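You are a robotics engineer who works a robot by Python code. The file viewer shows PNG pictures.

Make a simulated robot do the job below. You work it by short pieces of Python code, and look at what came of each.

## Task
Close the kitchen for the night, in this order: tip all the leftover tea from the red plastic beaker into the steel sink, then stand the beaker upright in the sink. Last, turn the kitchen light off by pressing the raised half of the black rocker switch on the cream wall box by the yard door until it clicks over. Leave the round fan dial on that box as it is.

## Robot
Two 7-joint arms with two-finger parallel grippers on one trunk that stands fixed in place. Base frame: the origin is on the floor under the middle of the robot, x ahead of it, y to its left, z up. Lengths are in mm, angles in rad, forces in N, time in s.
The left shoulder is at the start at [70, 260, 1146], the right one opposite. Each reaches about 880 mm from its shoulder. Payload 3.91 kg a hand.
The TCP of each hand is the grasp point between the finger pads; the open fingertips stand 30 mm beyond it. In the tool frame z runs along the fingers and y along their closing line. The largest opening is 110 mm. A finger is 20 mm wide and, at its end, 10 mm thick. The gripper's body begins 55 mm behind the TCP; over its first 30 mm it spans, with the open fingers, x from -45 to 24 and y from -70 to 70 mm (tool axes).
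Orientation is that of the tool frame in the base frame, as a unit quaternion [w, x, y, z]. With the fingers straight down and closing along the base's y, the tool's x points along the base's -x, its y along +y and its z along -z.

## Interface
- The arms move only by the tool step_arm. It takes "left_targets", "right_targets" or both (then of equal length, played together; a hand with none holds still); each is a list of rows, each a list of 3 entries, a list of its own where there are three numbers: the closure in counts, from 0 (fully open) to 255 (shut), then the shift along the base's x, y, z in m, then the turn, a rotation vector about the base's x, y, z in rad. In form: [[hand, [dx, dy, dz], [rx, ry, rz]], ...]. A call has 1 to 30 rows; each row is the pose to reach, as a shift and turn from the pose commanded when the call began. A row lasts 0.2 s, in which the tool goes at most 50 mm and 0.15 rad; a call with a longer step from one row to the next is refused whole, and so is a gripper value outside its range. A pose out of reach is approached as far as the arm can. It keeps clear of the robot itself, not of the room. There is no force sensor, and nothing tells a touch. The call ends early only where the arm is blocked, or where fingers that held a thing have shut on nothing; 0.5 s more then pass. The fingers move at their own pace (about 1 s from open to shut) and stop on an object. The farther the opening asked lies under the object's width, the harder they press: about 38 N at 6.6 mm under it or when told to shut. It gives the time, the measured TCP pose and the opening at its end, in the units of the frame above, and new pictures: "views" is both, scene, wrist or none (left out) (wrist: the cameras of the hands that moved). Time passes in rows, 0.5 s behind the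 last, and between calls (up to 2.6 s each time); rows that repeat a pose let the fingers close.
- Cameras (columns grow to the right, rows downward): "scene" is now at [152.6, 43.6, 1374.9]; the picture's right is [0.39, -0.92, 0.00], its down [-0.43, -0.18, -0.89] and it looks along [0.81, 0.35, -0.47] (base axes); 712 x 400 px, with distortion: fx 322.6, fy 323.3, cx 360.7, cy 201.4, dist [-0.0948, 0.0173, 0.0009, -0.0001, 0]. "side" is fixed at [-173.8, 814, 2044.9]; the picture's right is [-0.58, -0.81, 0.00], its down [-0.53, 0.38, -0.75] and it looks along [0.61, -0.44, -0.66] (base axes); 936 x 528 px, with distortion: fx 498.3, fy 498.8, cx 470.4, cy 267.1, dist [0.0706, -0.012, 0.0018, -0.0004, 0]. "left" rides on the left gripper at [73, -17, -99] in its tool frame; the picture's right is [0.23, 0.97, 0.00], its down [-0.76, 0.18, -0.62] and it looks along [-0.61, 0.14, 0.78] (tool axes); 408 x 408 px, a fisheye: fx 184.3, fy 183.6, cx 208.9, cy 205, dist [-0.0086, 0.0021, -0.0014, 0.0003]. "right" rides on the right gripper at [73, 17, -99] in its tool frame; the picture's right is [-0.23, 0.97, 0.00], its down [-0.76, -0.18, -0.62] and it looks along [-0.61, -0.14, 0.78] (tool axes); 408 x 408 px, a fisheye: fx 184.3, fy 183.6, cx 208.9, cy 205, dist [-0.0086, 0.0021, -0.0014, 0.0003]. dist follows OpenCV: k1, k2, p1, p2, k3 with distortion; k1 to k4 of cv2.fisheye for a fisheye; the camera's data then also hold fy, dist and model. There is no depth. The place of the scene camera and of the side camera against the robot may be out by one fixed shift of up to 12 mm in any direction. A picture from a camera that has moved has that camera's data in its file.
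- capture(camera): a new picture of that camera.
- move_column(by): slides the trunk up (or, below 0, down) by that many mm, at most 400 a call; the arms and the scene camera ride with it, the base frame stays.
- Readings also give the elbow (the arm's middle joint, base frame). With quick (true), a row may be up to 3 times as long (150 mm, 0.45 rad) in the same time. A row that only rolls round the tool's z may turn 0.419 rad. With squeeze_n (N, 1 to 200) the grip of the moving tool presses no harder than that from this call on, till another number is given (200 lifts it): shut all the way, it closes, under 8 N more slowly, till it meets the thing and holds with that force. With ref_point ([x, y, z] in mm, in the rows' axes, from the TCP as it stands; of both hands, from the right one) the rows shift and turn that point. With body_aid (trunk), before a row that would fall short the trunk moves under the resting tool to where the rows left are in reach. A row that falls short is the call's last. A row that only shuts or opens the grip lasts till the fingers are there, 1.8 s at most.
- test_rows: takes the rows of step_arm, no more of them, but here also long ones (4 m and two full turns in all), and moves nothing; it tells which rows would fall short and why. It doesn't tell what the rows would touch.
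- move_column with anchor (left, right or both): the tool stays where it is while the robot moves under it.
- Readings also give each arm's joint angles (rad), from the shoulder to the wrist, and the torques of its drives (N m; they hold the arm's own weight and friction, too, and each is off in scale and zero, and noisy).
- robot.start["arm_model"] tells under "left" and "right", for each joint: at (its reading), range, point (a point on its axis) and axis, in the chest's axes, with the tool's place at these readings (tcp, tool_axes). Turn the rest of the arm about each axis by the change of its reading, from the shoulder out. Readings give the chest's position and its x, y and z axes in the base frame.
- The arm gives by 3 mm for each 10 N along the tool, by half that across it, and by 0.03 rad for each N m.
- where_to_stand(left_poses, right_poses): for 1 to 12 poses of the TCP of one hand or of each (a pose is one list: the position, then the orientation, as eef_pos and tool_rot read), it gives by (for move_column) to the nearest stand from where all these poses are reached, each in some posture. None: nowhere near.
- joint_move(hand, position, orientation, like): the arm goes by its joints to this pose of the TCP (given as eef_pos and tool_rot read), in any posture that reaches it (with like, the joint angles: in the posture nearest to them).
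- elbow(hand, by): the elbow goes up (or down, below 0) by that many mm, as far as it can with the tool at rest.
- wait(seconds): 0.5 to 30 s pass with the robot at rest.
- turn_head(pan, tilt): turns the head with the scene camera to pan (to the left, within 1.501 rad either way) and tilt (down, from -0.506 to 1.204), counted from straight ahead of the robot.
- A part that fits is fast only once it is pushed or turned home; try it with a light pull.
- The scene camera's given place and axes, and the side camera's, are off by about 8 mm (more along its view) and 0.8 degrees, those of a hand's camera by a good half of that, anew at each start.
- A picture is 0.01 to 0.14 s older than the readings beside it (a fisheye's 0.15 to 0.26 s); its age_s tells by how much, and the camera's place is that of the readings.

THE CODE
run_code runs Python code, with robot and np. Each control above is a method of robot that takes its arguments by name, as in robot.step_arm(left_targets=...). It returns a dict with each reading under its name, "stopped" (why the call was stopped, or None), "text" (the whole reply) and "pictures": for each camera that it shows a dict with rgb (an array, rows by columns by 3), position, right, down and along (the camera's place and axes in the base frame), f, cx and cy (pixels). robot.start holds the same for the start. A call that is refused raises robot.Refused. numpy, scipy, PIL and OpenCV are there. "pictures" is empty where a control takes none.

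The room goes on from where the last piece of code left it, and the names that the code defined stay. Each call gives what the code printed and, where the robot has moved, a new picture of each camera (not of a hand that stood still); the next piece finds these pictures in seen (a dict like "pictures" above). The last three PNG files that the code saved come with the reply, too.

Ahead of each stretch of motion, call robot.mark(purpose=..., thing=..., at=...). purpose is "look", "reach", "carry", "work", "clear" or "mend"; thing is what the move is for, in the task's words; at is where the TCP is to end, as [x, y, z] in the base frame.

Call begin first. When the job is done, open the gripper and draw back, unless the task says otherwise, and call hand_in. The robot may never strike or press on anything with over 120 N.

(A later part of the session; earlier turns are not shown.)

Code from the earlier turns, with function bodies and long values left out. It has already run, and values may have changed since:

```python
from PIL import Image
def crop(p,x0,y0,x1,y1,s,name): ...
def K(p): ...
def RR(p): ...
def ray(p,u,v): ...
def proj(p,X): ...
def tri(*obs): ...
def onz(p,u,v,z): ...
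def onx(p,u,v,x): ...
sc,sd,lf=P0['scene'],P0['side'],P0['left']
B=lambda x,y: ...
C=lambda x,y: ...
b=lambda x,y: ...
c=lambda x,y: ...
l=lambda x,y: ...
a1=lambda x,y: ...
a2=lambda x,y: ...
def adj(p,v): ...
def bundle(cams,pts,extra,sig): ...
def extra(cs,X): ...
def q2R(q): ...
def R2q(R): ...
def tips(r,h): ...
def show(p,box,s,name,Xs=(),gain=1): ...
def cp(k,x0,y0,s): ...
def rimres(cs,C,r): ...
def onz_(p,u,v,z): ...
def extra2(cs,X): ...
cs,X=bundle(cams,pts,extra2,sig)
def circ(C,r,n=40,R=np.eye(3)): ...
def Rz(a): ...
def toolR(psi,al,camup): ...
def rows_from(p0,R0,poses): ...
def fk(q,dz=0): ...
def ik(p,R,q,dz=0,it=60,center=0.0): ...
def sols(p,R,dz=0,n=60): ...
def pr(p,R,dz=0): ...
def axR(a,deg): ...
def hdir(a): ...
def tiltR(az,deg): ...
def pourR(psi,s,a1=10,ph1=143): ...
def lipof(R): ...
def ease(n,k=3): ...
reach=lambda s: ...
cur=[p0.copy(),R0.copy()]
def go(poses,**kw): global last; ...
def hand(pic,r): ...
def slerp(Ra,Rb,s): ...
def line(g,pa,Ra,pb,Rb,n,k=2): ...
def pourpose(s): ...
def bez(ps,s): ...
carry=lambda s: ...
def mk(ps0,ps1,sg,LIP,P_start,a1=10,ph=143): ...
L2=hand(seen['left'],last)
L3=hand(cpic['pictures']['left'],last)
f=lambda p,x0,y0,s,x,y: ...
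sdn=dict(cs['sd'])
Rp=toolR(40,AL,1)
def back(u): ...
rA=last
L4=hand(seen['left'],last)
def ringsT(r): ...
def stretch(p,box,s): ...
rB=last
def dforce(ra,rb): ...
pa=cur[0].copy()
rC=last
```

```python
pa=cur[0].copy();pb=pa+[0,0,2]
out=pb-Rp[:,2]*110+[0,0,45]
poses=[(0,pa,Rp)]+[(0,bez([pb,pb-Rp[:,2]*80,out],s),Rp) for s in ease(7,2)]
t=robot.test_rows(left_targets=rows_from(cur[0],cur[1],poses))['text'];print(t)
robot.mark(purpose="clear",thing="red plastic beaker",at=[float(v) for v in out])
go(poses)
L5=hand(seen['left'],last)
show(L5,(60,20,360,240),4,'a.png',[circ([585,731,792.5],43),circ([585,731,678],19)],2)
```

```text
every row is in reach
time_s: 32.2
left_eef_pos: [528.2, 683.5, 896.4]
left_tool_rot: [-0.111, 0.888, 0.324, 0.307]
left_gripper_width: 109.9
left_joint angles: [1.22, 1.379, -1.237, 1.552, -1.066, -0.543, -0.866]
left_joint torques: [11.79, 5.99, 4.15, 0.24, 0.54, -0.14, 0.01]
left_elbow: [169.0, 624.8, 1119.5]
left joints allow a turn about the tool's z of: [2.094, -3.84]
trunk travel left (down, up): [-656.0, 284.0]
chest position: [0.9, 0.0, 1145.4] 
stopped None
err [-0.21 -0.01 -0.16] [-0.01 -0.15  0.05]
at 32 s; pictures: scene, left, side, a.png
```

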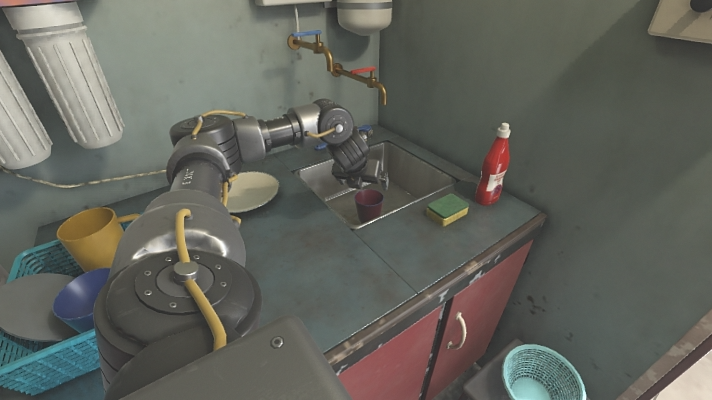

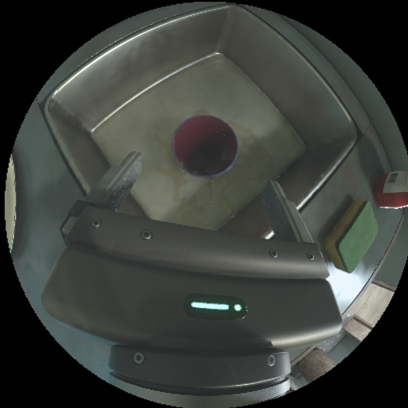

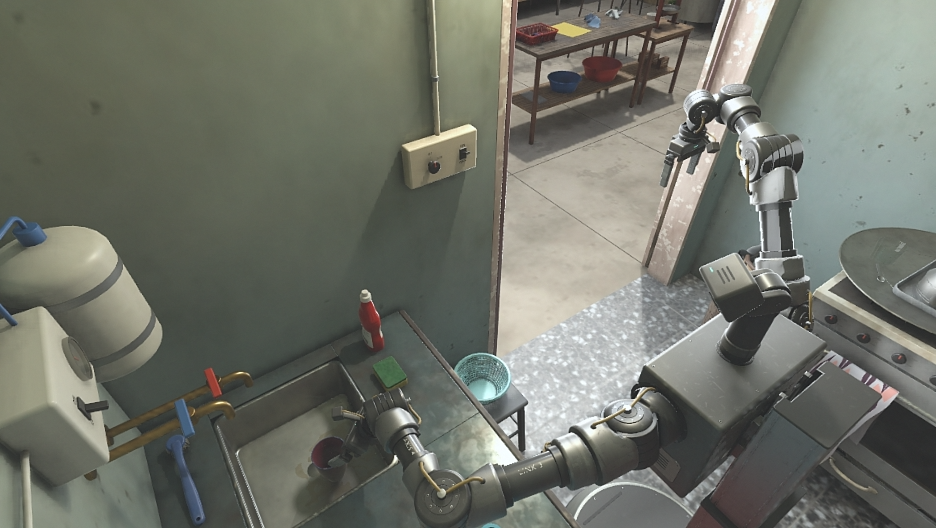

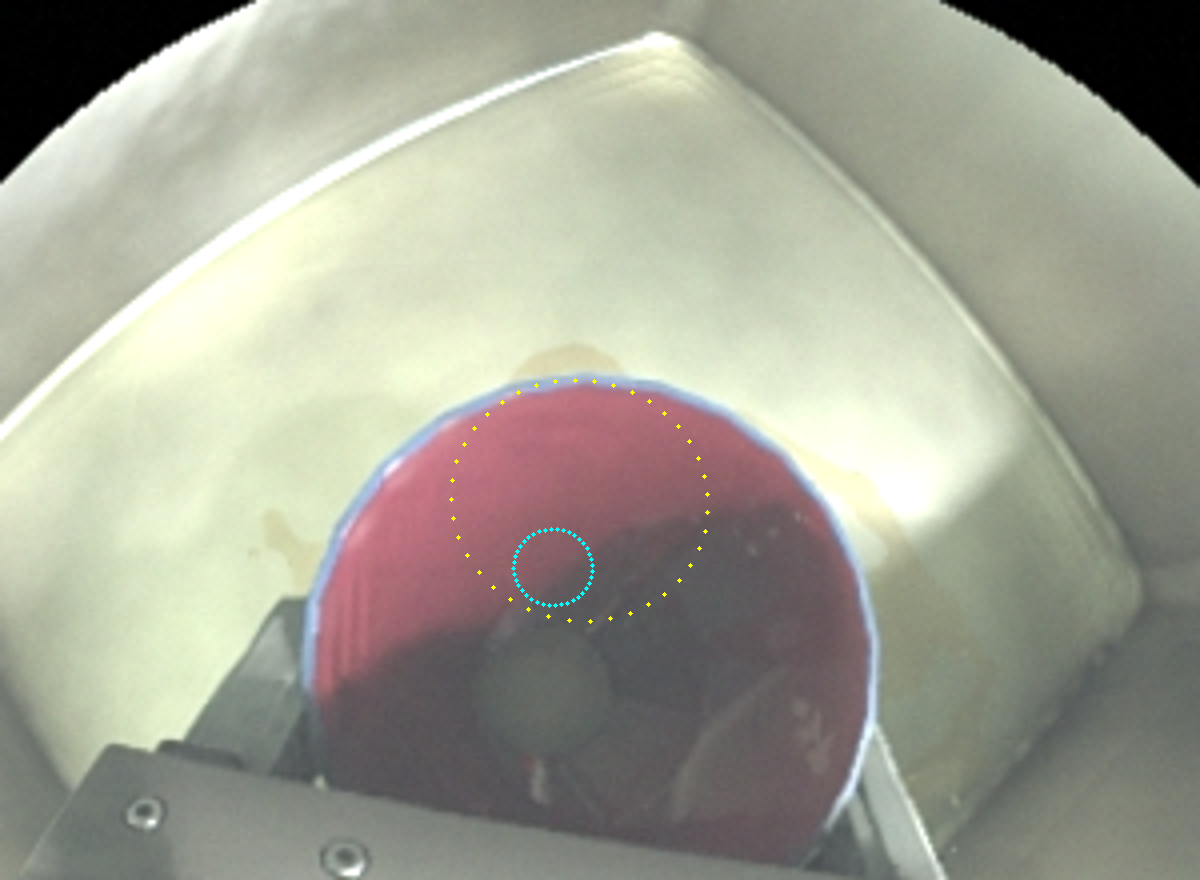

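```python
L5=hand(seen['left'],last)
show(L5,(140,90,280,210),7,'a.png',[circ([585,731,792.5],43),circ([585,731,678],19)],2)
ims=[robot.capture(camera='side')['pictures']['side']['rgb'].astype(float) for i in range(4)]
sdn['rgb']=np.mean(ims,0)
show(sdn,(448,135,482,170),26,'b.png',[[[862,109.6+y,1346.3+z] for y in(-11,11) for z in(-17,17)],[[862-d,109.6,1346.3] for d in(0,5,10,15,20,25)]],1.5)
Rw=toolR(-3,15,1);Pw=np.array([765,113,1345.])
pa=cur[0].copy()
tosw=lambda s:(int(min(255,max(0,(s-.3)*600))),bez([pa,pa+[-10,-80,220],[600,150,1345],Pw],s),slerp(Rp,Rw,s))
poses=[tosw(s) for s in ease(28,3)]
print(max(np.linalg.norm(a[1]-b_[1]) for a,b_ in zip(poses,poses[1:])))
print(robot.test_rows(left_targets=rows_from(cur[0],cur[1],poses+[(255,Pw+[70,0,0],Rw)]))['text'])
q=np.array(last['left_joint angles'])
for g,p,R in poses[::3]+[(255,Pw+[70,0,0],Rw)]:
    q,e=ik(p,R,q,center=.2);P=fk(q)[2];print('  ',p.round(),q,'%.3f'%e,P[3].round(),P[4].round())
```

```text
37.89510207956732
every row is in reach
   [528. 681. 904.] [ 1.24  1.38 -1.25  1.57 -1.08 -0.54 -0.86] 0.000 [ 168.  626. 1123.] [ 402.  616. 1121.]
   [528. 646. 967.] [ 1.38  1.41 -1.22  1.73 -1.23 -0.56 -0.77] 0.000 [ 161.  629. 1139.] [ 388.  587. 1176.]
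   [ 535.  582. 1043.] [ 1.7   1.35 -1.34  1.91 -1.45 -0.54 -0.57] 0.004 [ 182.  622. 1167.] [ 381.  526. 1244.]
   [ 550.  501. 1116.] [ 2.27  1.17 -1.88  2.05 -1.45 -0.44 -0.32] 0.001 [ 210.  597. 1251.] [ 378.  443. 1305.]
   [ 572.  412. 1183.] [ 2.5   0.9  -2.08  2.07 -1.35 -0.35 -0.13] 0.000 [ 236.  541. 1340.] [ 380.  356. 1355.]
   [ 601.  323. 1241.] [ 2.58  0.65 -2.14  1.98 -1.23 -0.29 -0.06] 0.000 [ 254.  467. 1405.] [ 390.  276. 1394.]
   [ 638.  240. 1289.] [ 2.57  0.44 -2.12  1.81 -1.14 -0.26 -0.09] 0.000 [ 274.  398. 1434.] [ 411.  209. 1422.]
   [ 682.  171. 1323.] [ 2.52  0.29 -2.09  1.58 -1.04 -0.26 -0.21] 0.000 [ 299.  344. 1437.] [ 443.  160. 1439.]
   [ 733.  126. 1342.] [ 2.43  0.2  -2.08  1.35 -0.9  -0.27 -0.39] 0.000 [ 328.  308. 1420.] [ 486.  136. 1439.]
   [ 765.  113. 1345.] [ 2.37  0.17 -2.08  1.22 -0.8  -0.27 -0.52] 0.000 [ 346.  296. 1404.] [ 515.  136. 1431.]
   [ 835.  113. 1345.] [ 2.21  0.03 -2.1   0.77 -0.7  -0.1  -0.73] 0.000 [ 383.  245. 1360.] [ 579.  131. 1420.]
at 32 s; pictures: scene, side, a.png, b.png
```

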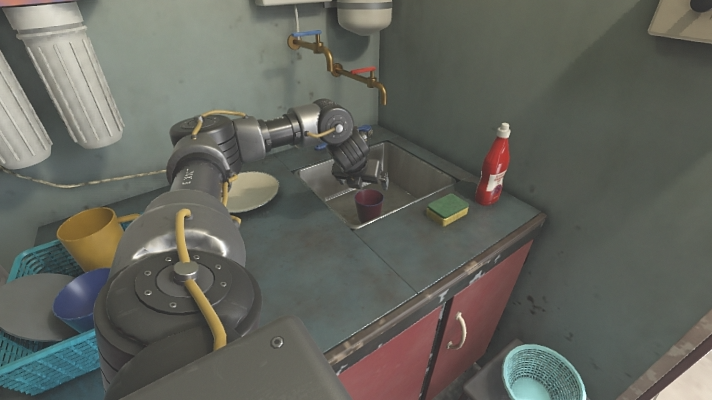

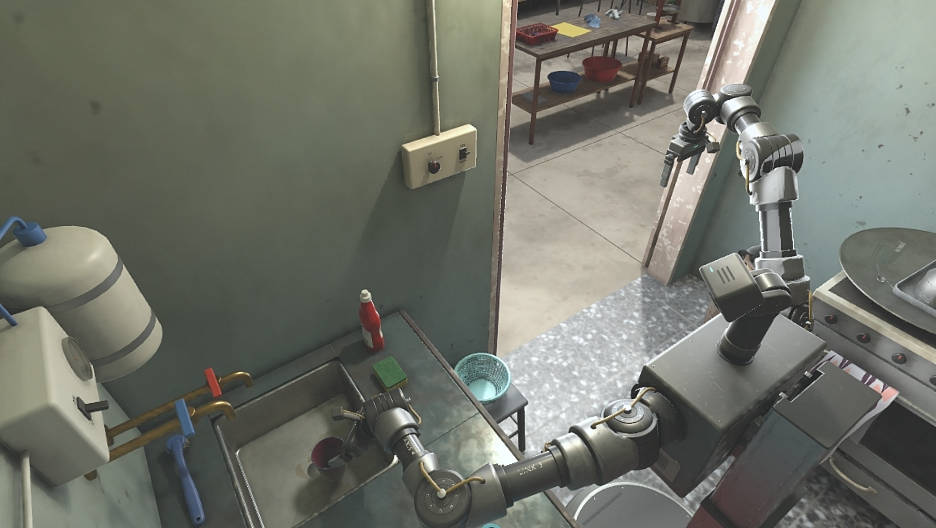

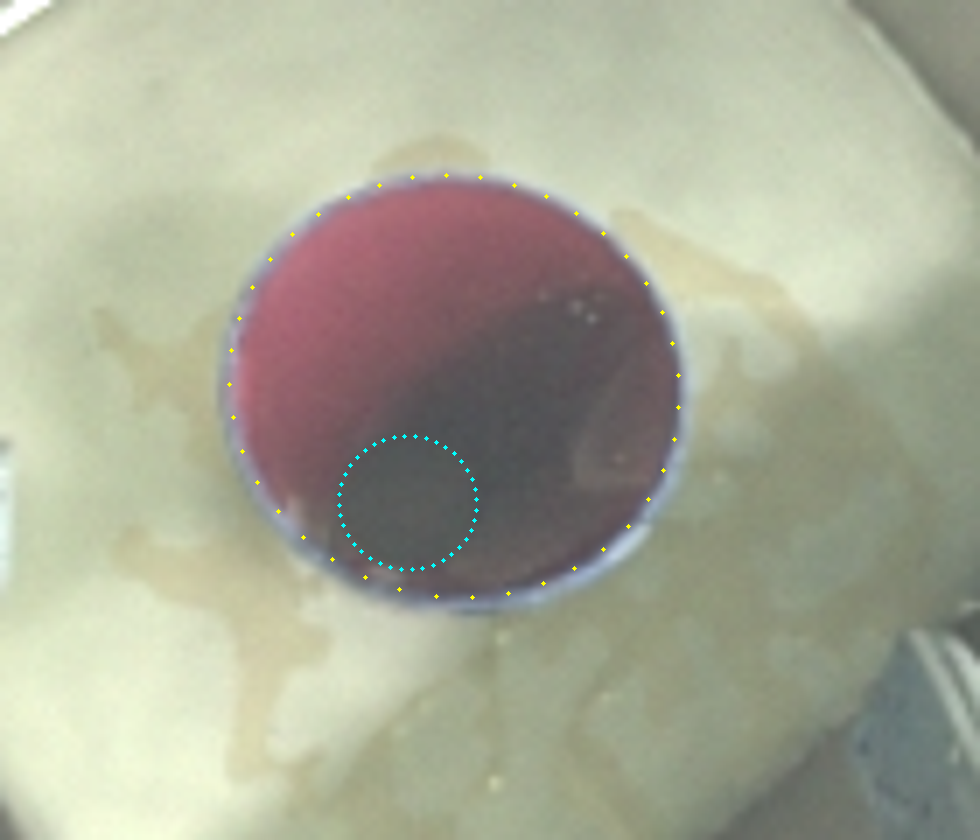

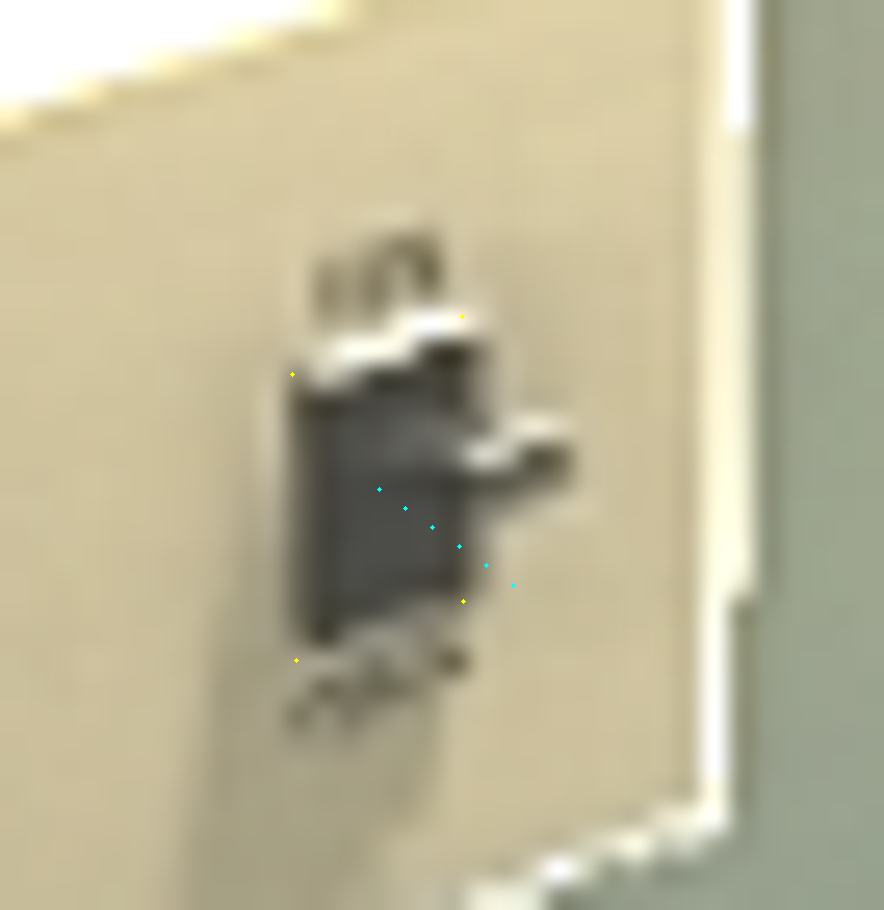

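```python
robot.mark(purpose="look",thing="black rocker switch",at=[float(v) for v in cur[0]])
r=robot.turn_head(pan=0.1,tilt=0.15)
H2=r['pictures']['scene'];print({k:v for k,v in H2.items() if k!='rgb'})
H2=dict(H2);H2['rgb']=np.mean([robot.capture(camera='scene')['pictures']['scene']['rgb'].astype(float) for i in range(4)],0)
u,v=proj(H2,[862,110,1346])[0].astype(int);print(u,v)
show(H2,(u-30,v-30,u+30,v+25),16,'a.png',[],1.7)
```

```text
{'position': array([ 164.6,   11.6, 1412.1]), 'right': array([ 0.1, -1. ,  0. ]), 'down': array([-0.15, -0.01, -0.99]), 'along': array([ 0.98,  0.1 , -0.15]), 'f': 322.6, 'cx': 360.7, 'cy': 201.4, 'fy': 323.3, 'dist': array([-0.09,  0.02,  0.  , -0.  ,  0.  ]), 'model': 'radial', 'age_s': 0.049}
347 183
at 34 s; pictures: scene, side, a.png
```

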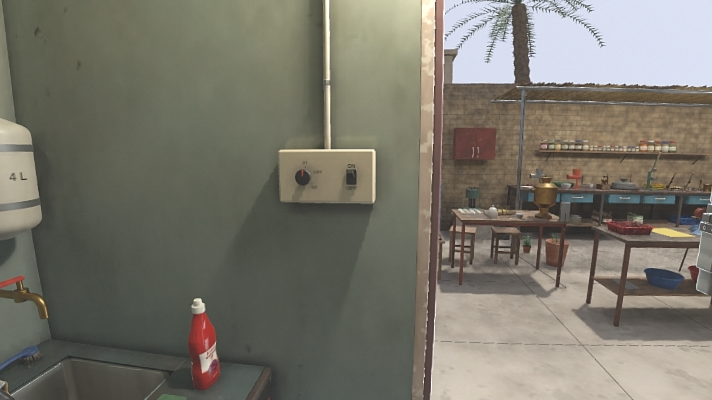

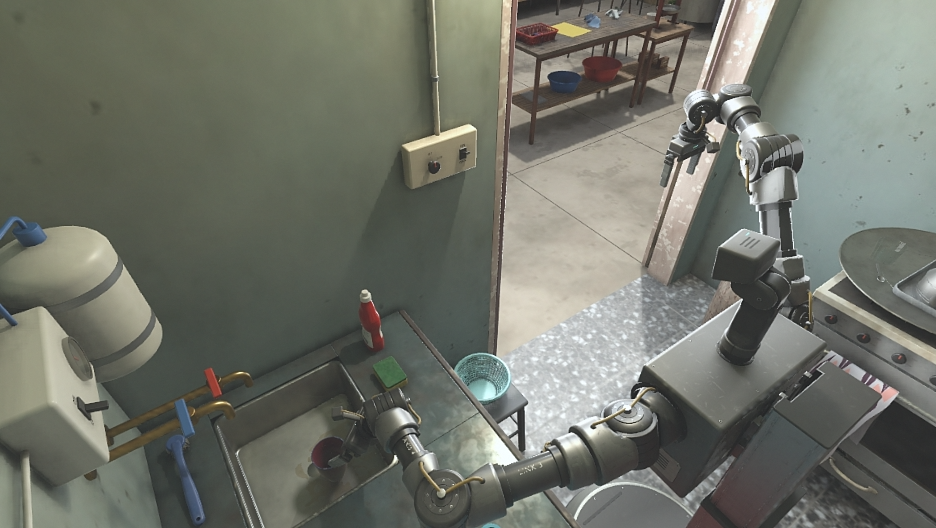

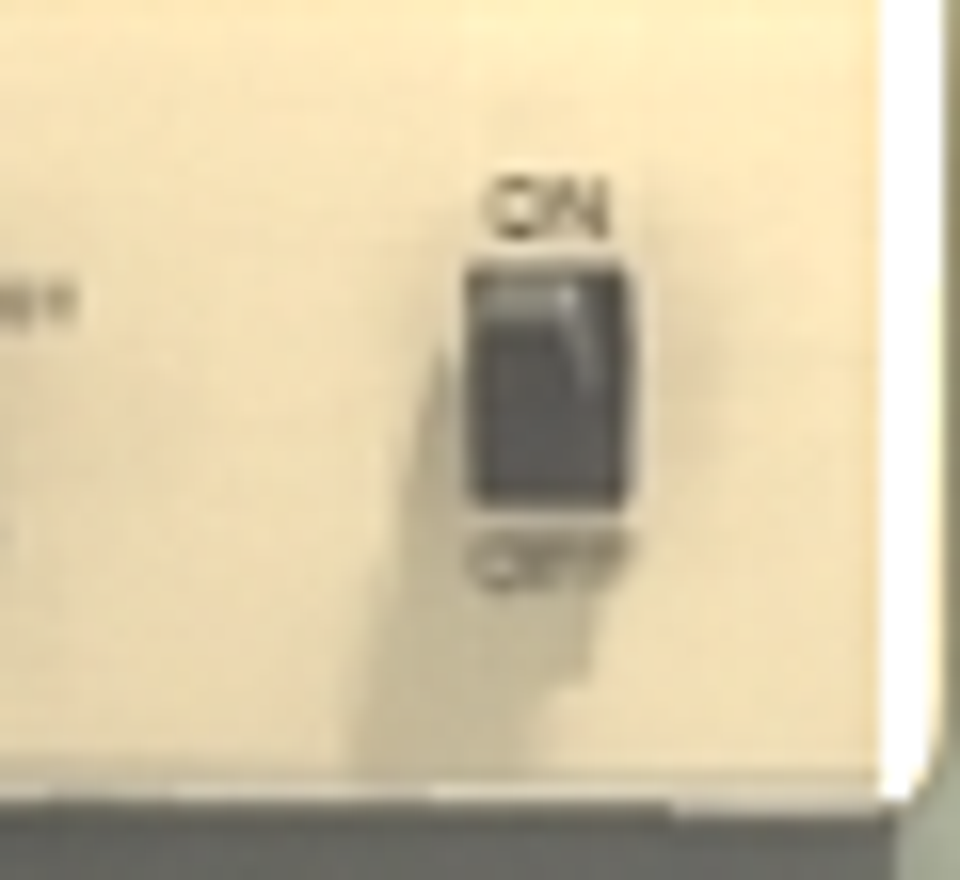

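```python
Rw=toolR(-5,12,1);Pw=np.array([770,150,1340.])
pa=cur[0].copy()
tosw=lambda s:(int(min(255,max(0,(s-.3)*600))),bez([pa,pa+[-10,-80,220],[620,250,1300],Pw],s),slerp(Rp,Rw,s))
poses=[tosw(s) for s in ease(23,3)]
print(max(np.linalg.norm(a[1]-b_[1]) for a,b_ in zip(poses,poses[1:])))
t=robot.test_rows(left_targets=rows_from(cur[0],cur[1],poses+[(255,np.array([815,110,1385]),Rw),(255,np.array([830,110,1345]),Rw)]))['text'];print(t)
if t=='every row is in reach':
    robot.mark(purpose="reach",thing="black rocker switch",at=[float(v) for v in Pw])
    go(poses)
    def avg(cam,n=4):
        ps=[robot.capture(camera=cam)['pictures'][cam] for i in range(n)];p=dict(ps[-1]);p['rgb']=np.mean([a['rgb'].astype(float) for a in ps],0);return p
    L6=hand(avg('left'),last);r6=last
    u,v=proj(L6,[855,110,1346])[0].astype(int);print(u,v)
    show(L6,(u-35,v-35,u+35,v+30),15,'a.png',[[X['ON'],X['OFF']]],1.5)
```

```text
41.924378650563916
every row is in reach
time_s: 38.8
left_eef_pos: [768.4, 150.3, 1339.0]
left_tool_rot: [0.025, 0.777, -0.034, 0.628]
left_gripper_width: 18.9
left_joint angles: [2.281, 0.321, -1.941, 1.304, -0.771, -0.393, -0.689]
left_joint torques: [18.47, -1.71, 2.94, -6.03, 0.87, -0.49, -0.02]
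left_elbow: [357.8, 351.1, 1379.0]
left joints allow a turn about the tool's z of: [2.618, -6.283]
trunk travel left (down, up): [-656.0, 284.0]
chest position: [0.1, 0.1, 1146.0] 
stopped None
err [-1.6  0.3 -1. ] [0.23 0.1  0.17]
240 136
at 39 s; pictures: scene, left, side, a.png
```

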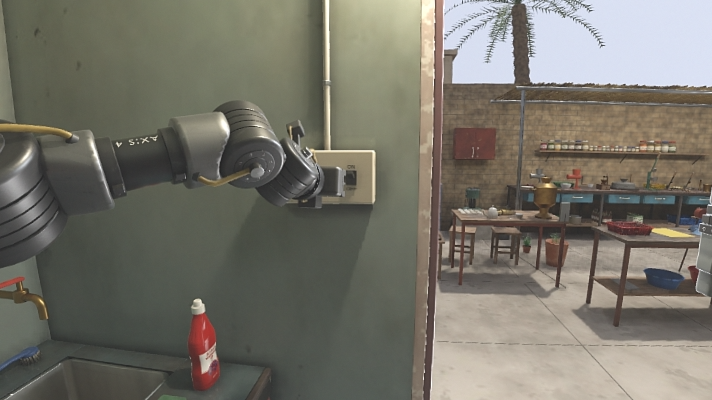

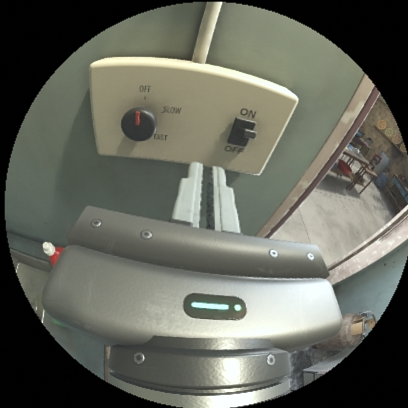

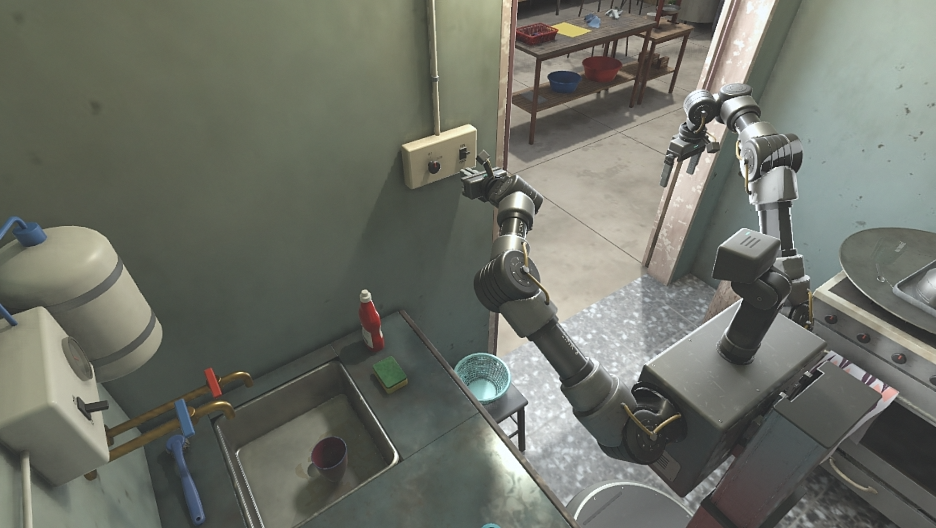

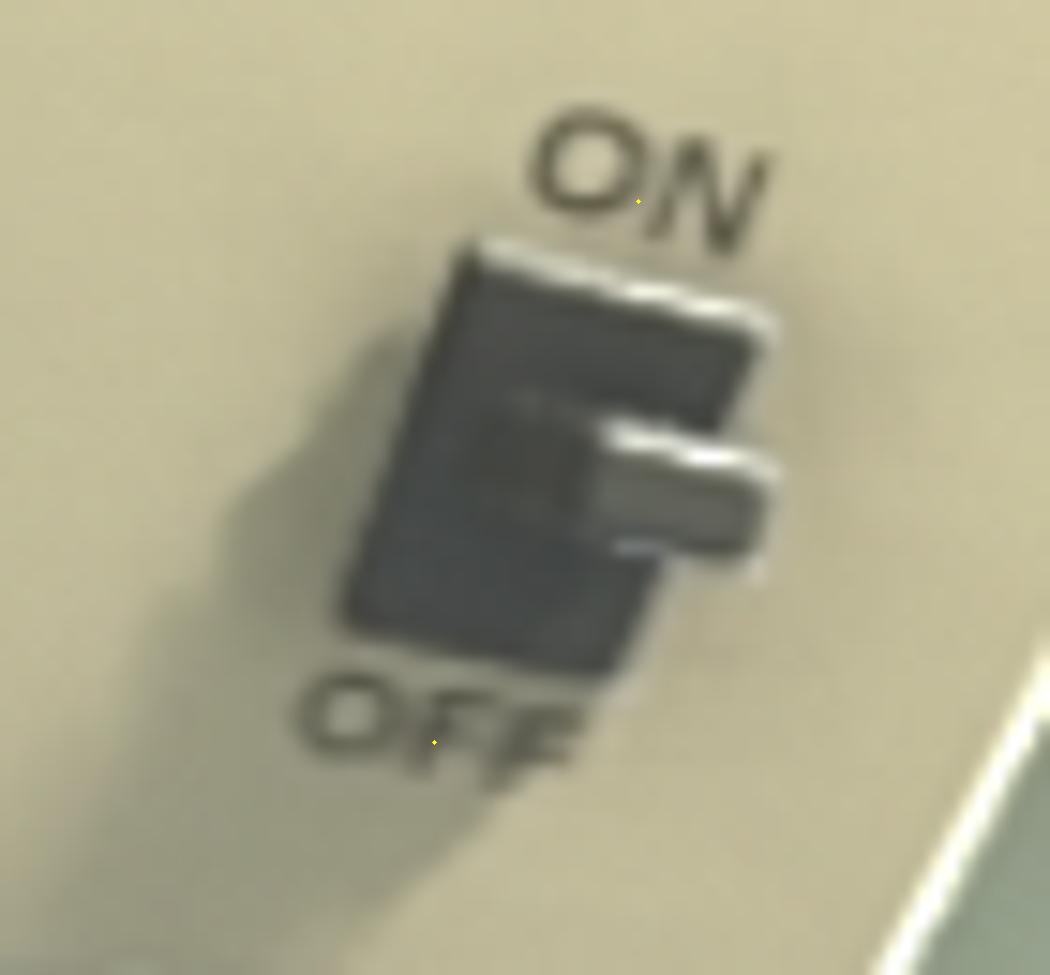

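```python
def headcal(p):
    q=dict(p);Ra=RR(sc);Rb=RR(p)
    q['position']=p['position']+Rb.T@Ra@(cs['sc']['position']-sc['position'])
    q['right'],q['down'],q['along']=RR(cs['sc'])@Ra.T@Rb;return q
H2c=headcal(H2)
h6=lambda x,y:f(L6,205,101,15,x,y);hs=lambda x,y:f(cs['sd'],448,135,26,x,y);h0=lambda x,y:f(cs['sc'],380,0,7,x,y);h2=lambda x,y:f(H2c,317,153,16,x,y)
for n,o in{'ON':[h6(650,180),hs(378,280),h0(673,239),h2(548,207)],'OFF':[h6(438,733),hs(378,690),h0(652,422),h2(548,562)],
 'tip':[h6(678,503),hs(517,470),h0(655,282),h2(520,302)],'tip top':[h6(688,450),hs(512,438),h0(655,270),h2(520,280)],
 'bezelBR':[h6(615,685),hs(470,598),h0(697,394),h2(628,510)],'bezelTL':[h6(465,238),hs(290,372),h0(626,266),h2(467,263)]}.items():
    print(n,tri(*o),tri(o[0],o[1])[0],tri(o[0],o[2])[0],tri(o[0],o[3])[0])
show(L6,(160,90,290,230),8,'a.png',[tips(dict(r6,left_gripper_width=10),'left')],1.2)
```

```text
ON (array([ 861. ,  110.3, 1371.5]), [1.4, 0.1, 1.3, 1.3]) [ 859.8  110.6 1372.7] [ 863.6  109.4 1371.1] [ 859.2  110.8 1372.5]
OFF (array([ 861.2,  110.5, 1322.6]), [0.9, 0.0, 1.1, 1.6]) [ 863.   109.3 1321.8] [ 863.   109.5 1322. ] [ 859.6  111.2 1323.6]
tip (array([ 834.4,  110.7, 1360.5]), [1.2, 0.7, 0.9, 1.1]) [ 838.5  107.9 1358.8] [ 834.4  110.1 1360.2] [ 832.2  110.9 1361.2]
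tip top (array([ 835.5,  110.9, 1363.6]), [1.3, 0.9, 1.1, 1.1]) [ 838.1  108.8 1362.9] [ 835.6  110.4 1363.4] [ 833.8  111.  1364.1]
bezelBR (array([ 860.1,   99. , 1330.6]), [1.3, 0.0, 1.0, 1.9]) [ 862.6   97.3 1329.6] [ 861.8   97.8 1330.4] [ 858.7   99.6 1331.3]
bezelTL (array([ 860.8,  121.8, 1364.1]), [1.3, 0.2, 1.0, 1.1]) [ 861.7  120.9 1364.2] [ 862.2  121.2 1363.8] [ 859.1  122.  1364.8]
at 39 s; pictures: a.png
```

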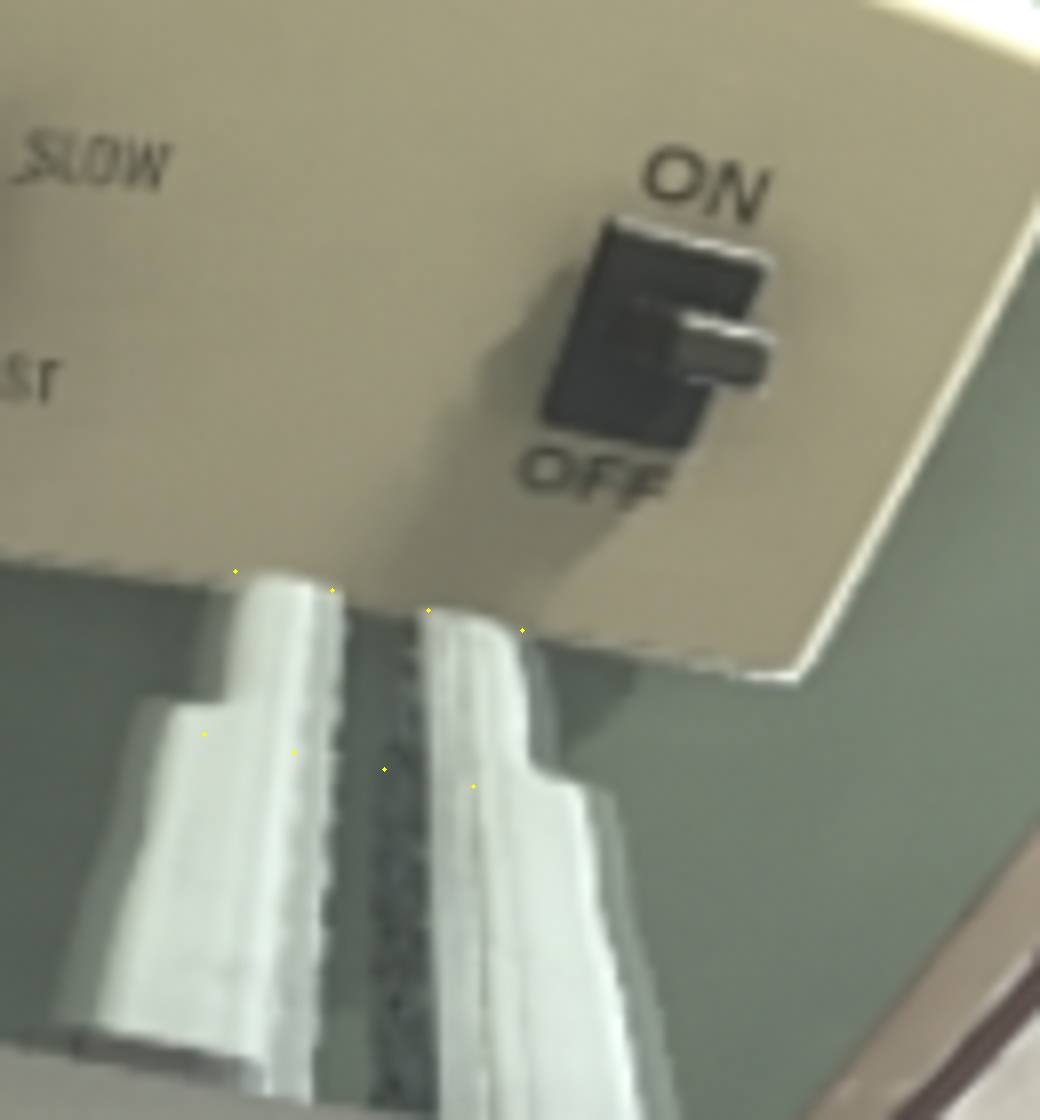

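```python
Eoff=Rw@[-10,0,30.]
pa=cur[0].copy();Pp=np.array([846.5,110.3,1377])-Eoff
poses=[(255,bez([pa,Pp+[-40,3,2],Pp],s),Rw) for s in ease(8,2)]
t=robot.test_rows(left_targets=rows_from(cur[0],cur[1],poses+[(255,Pp-[0,0,35],Rw)]))['text'];print(t)
robot.mark(purpose="reach",thing="raised half of the black rocker switch",at=[float(v) for v in Pp])
go(poses,squeeze_n=200);r7=last
L7=hand(avg('left'),last)
pad=[[836.5,110.4+y,1363.5] for y in(-6,6)]
show(L7,(140,90,280,230),7,'a.png',[tips(last,'left'),pad,[[861,110.3,1371.5],[860.8,121.8,1364.1],[860.8,99,1364.1]]],1.2)
sdn['rgb']=avg('side')['rgb']
show(sdn,(430,115,510,185),12,'b.png',[tips(last,'left'),pad],1.3)
```

```text
every row is in reach
time_s: 41.4
left_eef_pos: [818.5, 111.0, 1393.0]
left_tool_rot: [0.027, 0.777, -0.036, 0.627]
left_gripper_width: 0.0
left_joint angles: [2.243, 0.072, -1.943, 0.766, -0.745, -0.145, -0.857]
left_joint torques: [20.38, 1.76, 0.71, -5.11, 1.12, -0.51, 0.09]
left_elbow: [375.8, 257.8, 1373.9]
left joints allow a turn about the tool's z of: [2.618, -6.283]
trunk travel left (down, up): [-656.0, 284.0]
chest position: [0.5, -0.1, 1146.0] 
stopped None
err [-0.84 -1.68 -0.02] [ 0.2   0.19 -0.16]
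at 41 s; pictures: scene, left, side, a.png, b.png
```

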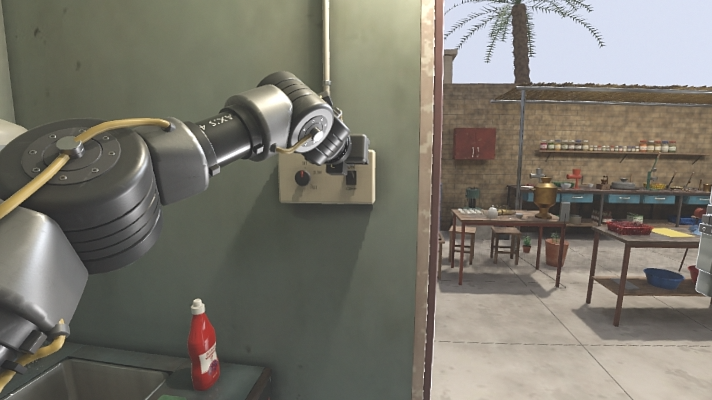

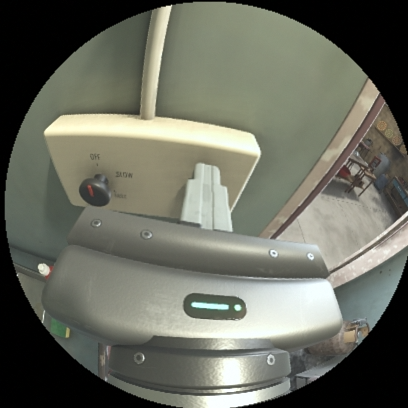

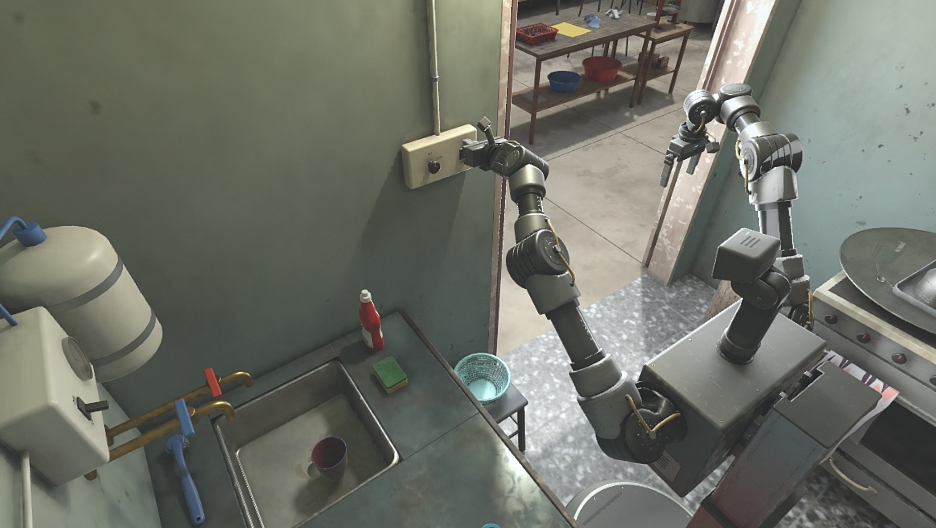

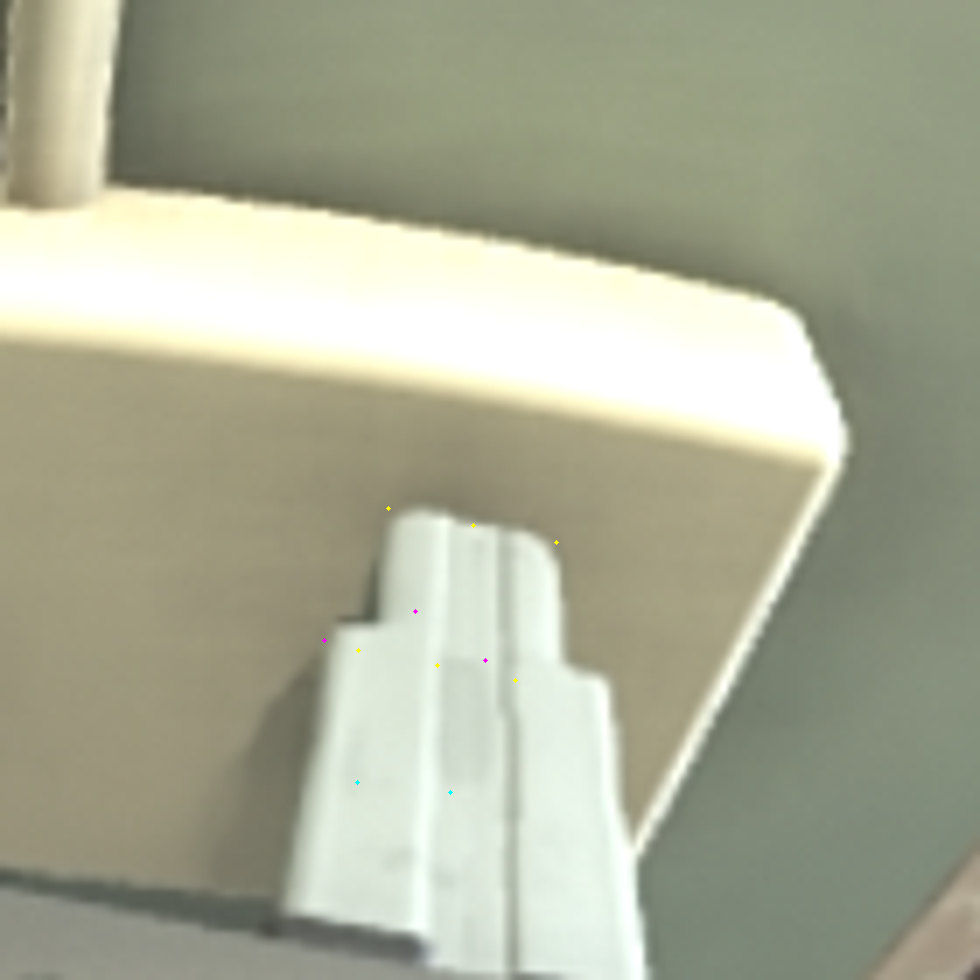

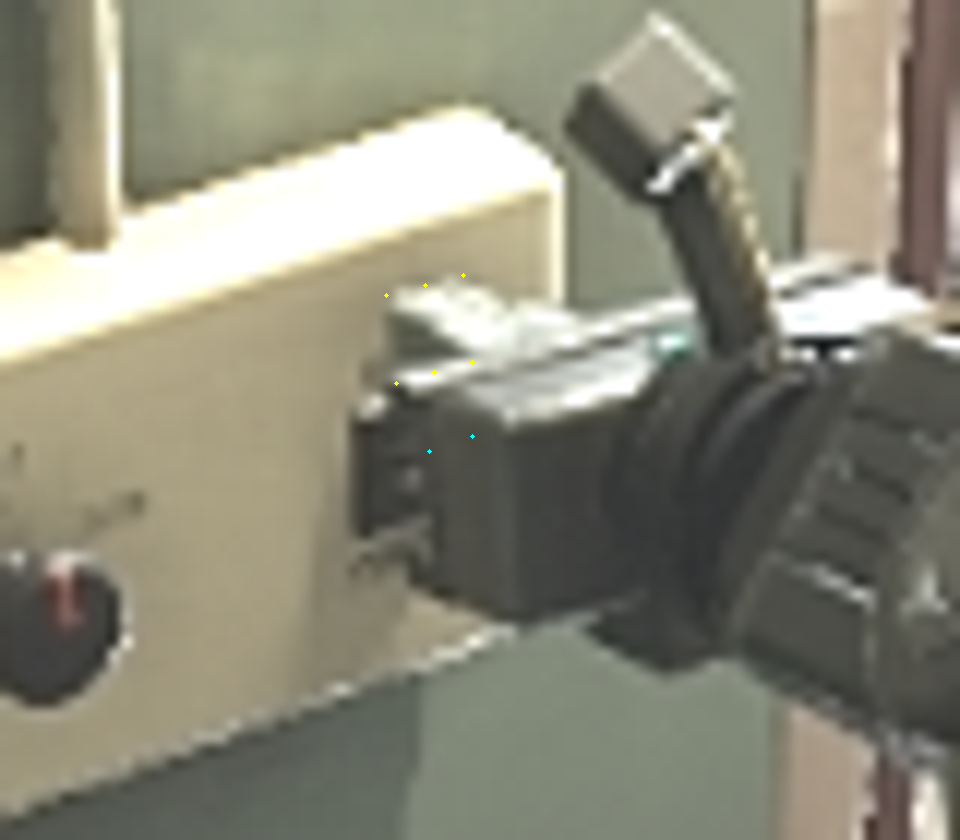

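```python
pa=cur[0].copy();pe=pa+[0.5,0.7,-32]
robot.mark(purpose="work",thing="raised half of the black rocker switch",at=[float(v) for v in pe])
go(line(255,pa,Rw,pe,Rw,8,1));r8=last
dforce(r7,r8)
```

```text
time_s: 43.4
left_eef_pos: [818.0, 113.2, 1364.3]
left_tool_rot: [0.025, 0.775, -0.034, 0.63]
left_gripper_width: 0.0
left_joint angles: [2.213, 0.124, -1.937, 0.897, -0.717, -0.243, -0.82]
left_joint torques: [17.45, 0.84, 0.51, -3.54, 0.29, 0.13, 0.01]
left_elbow: [381.7, 278.3, 1365.1]
left joints allow a turn about the tool's z of: [2.618, -6.283]
trunk travel left (down, up): [-656.0, 284.0]
chest position: [-0.8, -1.0, 1145.6] 
stopped None
err [-1.84 -0.18  3.28] [ 0.22 -0.22  0.17]
dtau [-2.93 -0.92 -0.2   1.57 -0.83  0.64 -0.08] ext force [2.44 0.48 4.47]
at 43 s; pictures: scene, left, side
```

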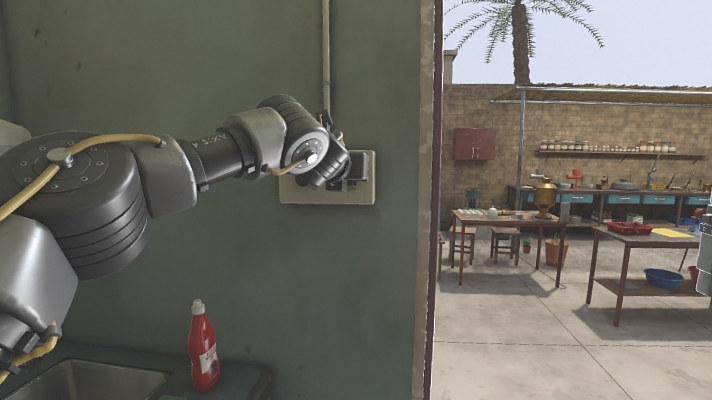

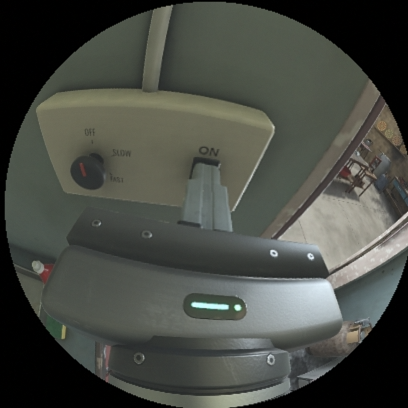

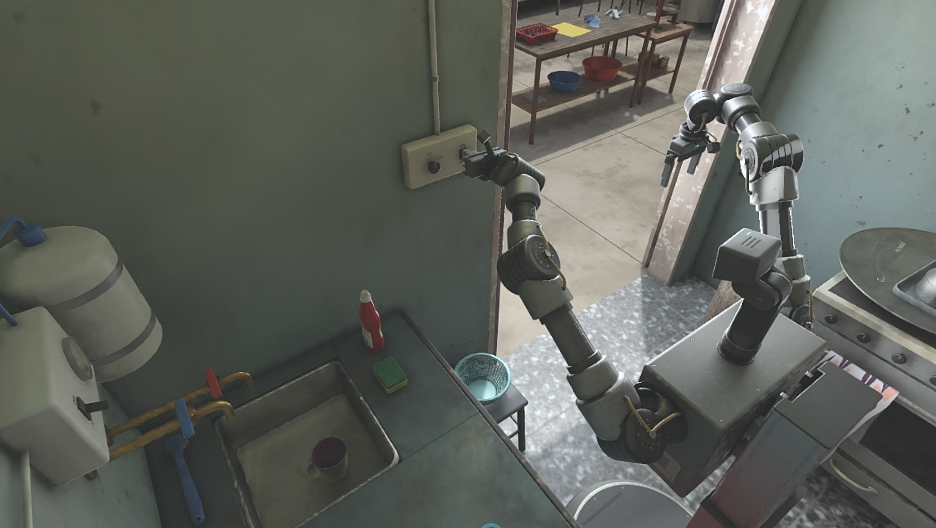

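```python
pa=cur[0].copy();pe=np.array([705,140,1345.])
ss=ease(8,2)
poses=[(255 if s<.25 else 0,bez([pa,pa+[-55,3,14],pe],s),Rw) for s in ss]
robot.mark(purpose="clear",thing="black rocker switch",at=[float(v) for v in pe])
go(poses)
L9=hand(avg('left'),last)
show(L9,(130,70,290,170),8,'a.png',[],1.8)
sdn['rgb']=avg('side')['rgb']
show(sdn,(390,110,490,200),10,'b.png',[],1.8)
show(sdn,(150,270,560,528),3,'c.png',[circ([585,731,792.5],43)],1.8)
```

```text
time_s: 45.4
left_eef_pos: [702.7, 140.1, 1344.0]
left_tool_rot: [0.027, 0.776, -0.034, 0.63]
left_gripper_width: 109.9
left_joint angles: [2.377, 0.372, -1.901, 1.566, -0.93, -0.475, -0.494]
left_joint torques: [16.72, -1.79, 2.7, -6.31, 0.51, -0.55, -0.04]
left_elbow: [330.1, 371.0, 1402.4]
left joints allow a turn about the tool's z of: [2.793, -3.84]
trunk travel left (down, up): [-656.0, 284.0]
chest position: [1.0, 0.2, 1144.8] 
stopped None
err [-2.3  0.1 -1. ] [ 0.04 -0.15  0.03]
at 45 s; pictures: scene, left, side, a.png, b.png, c.png
```

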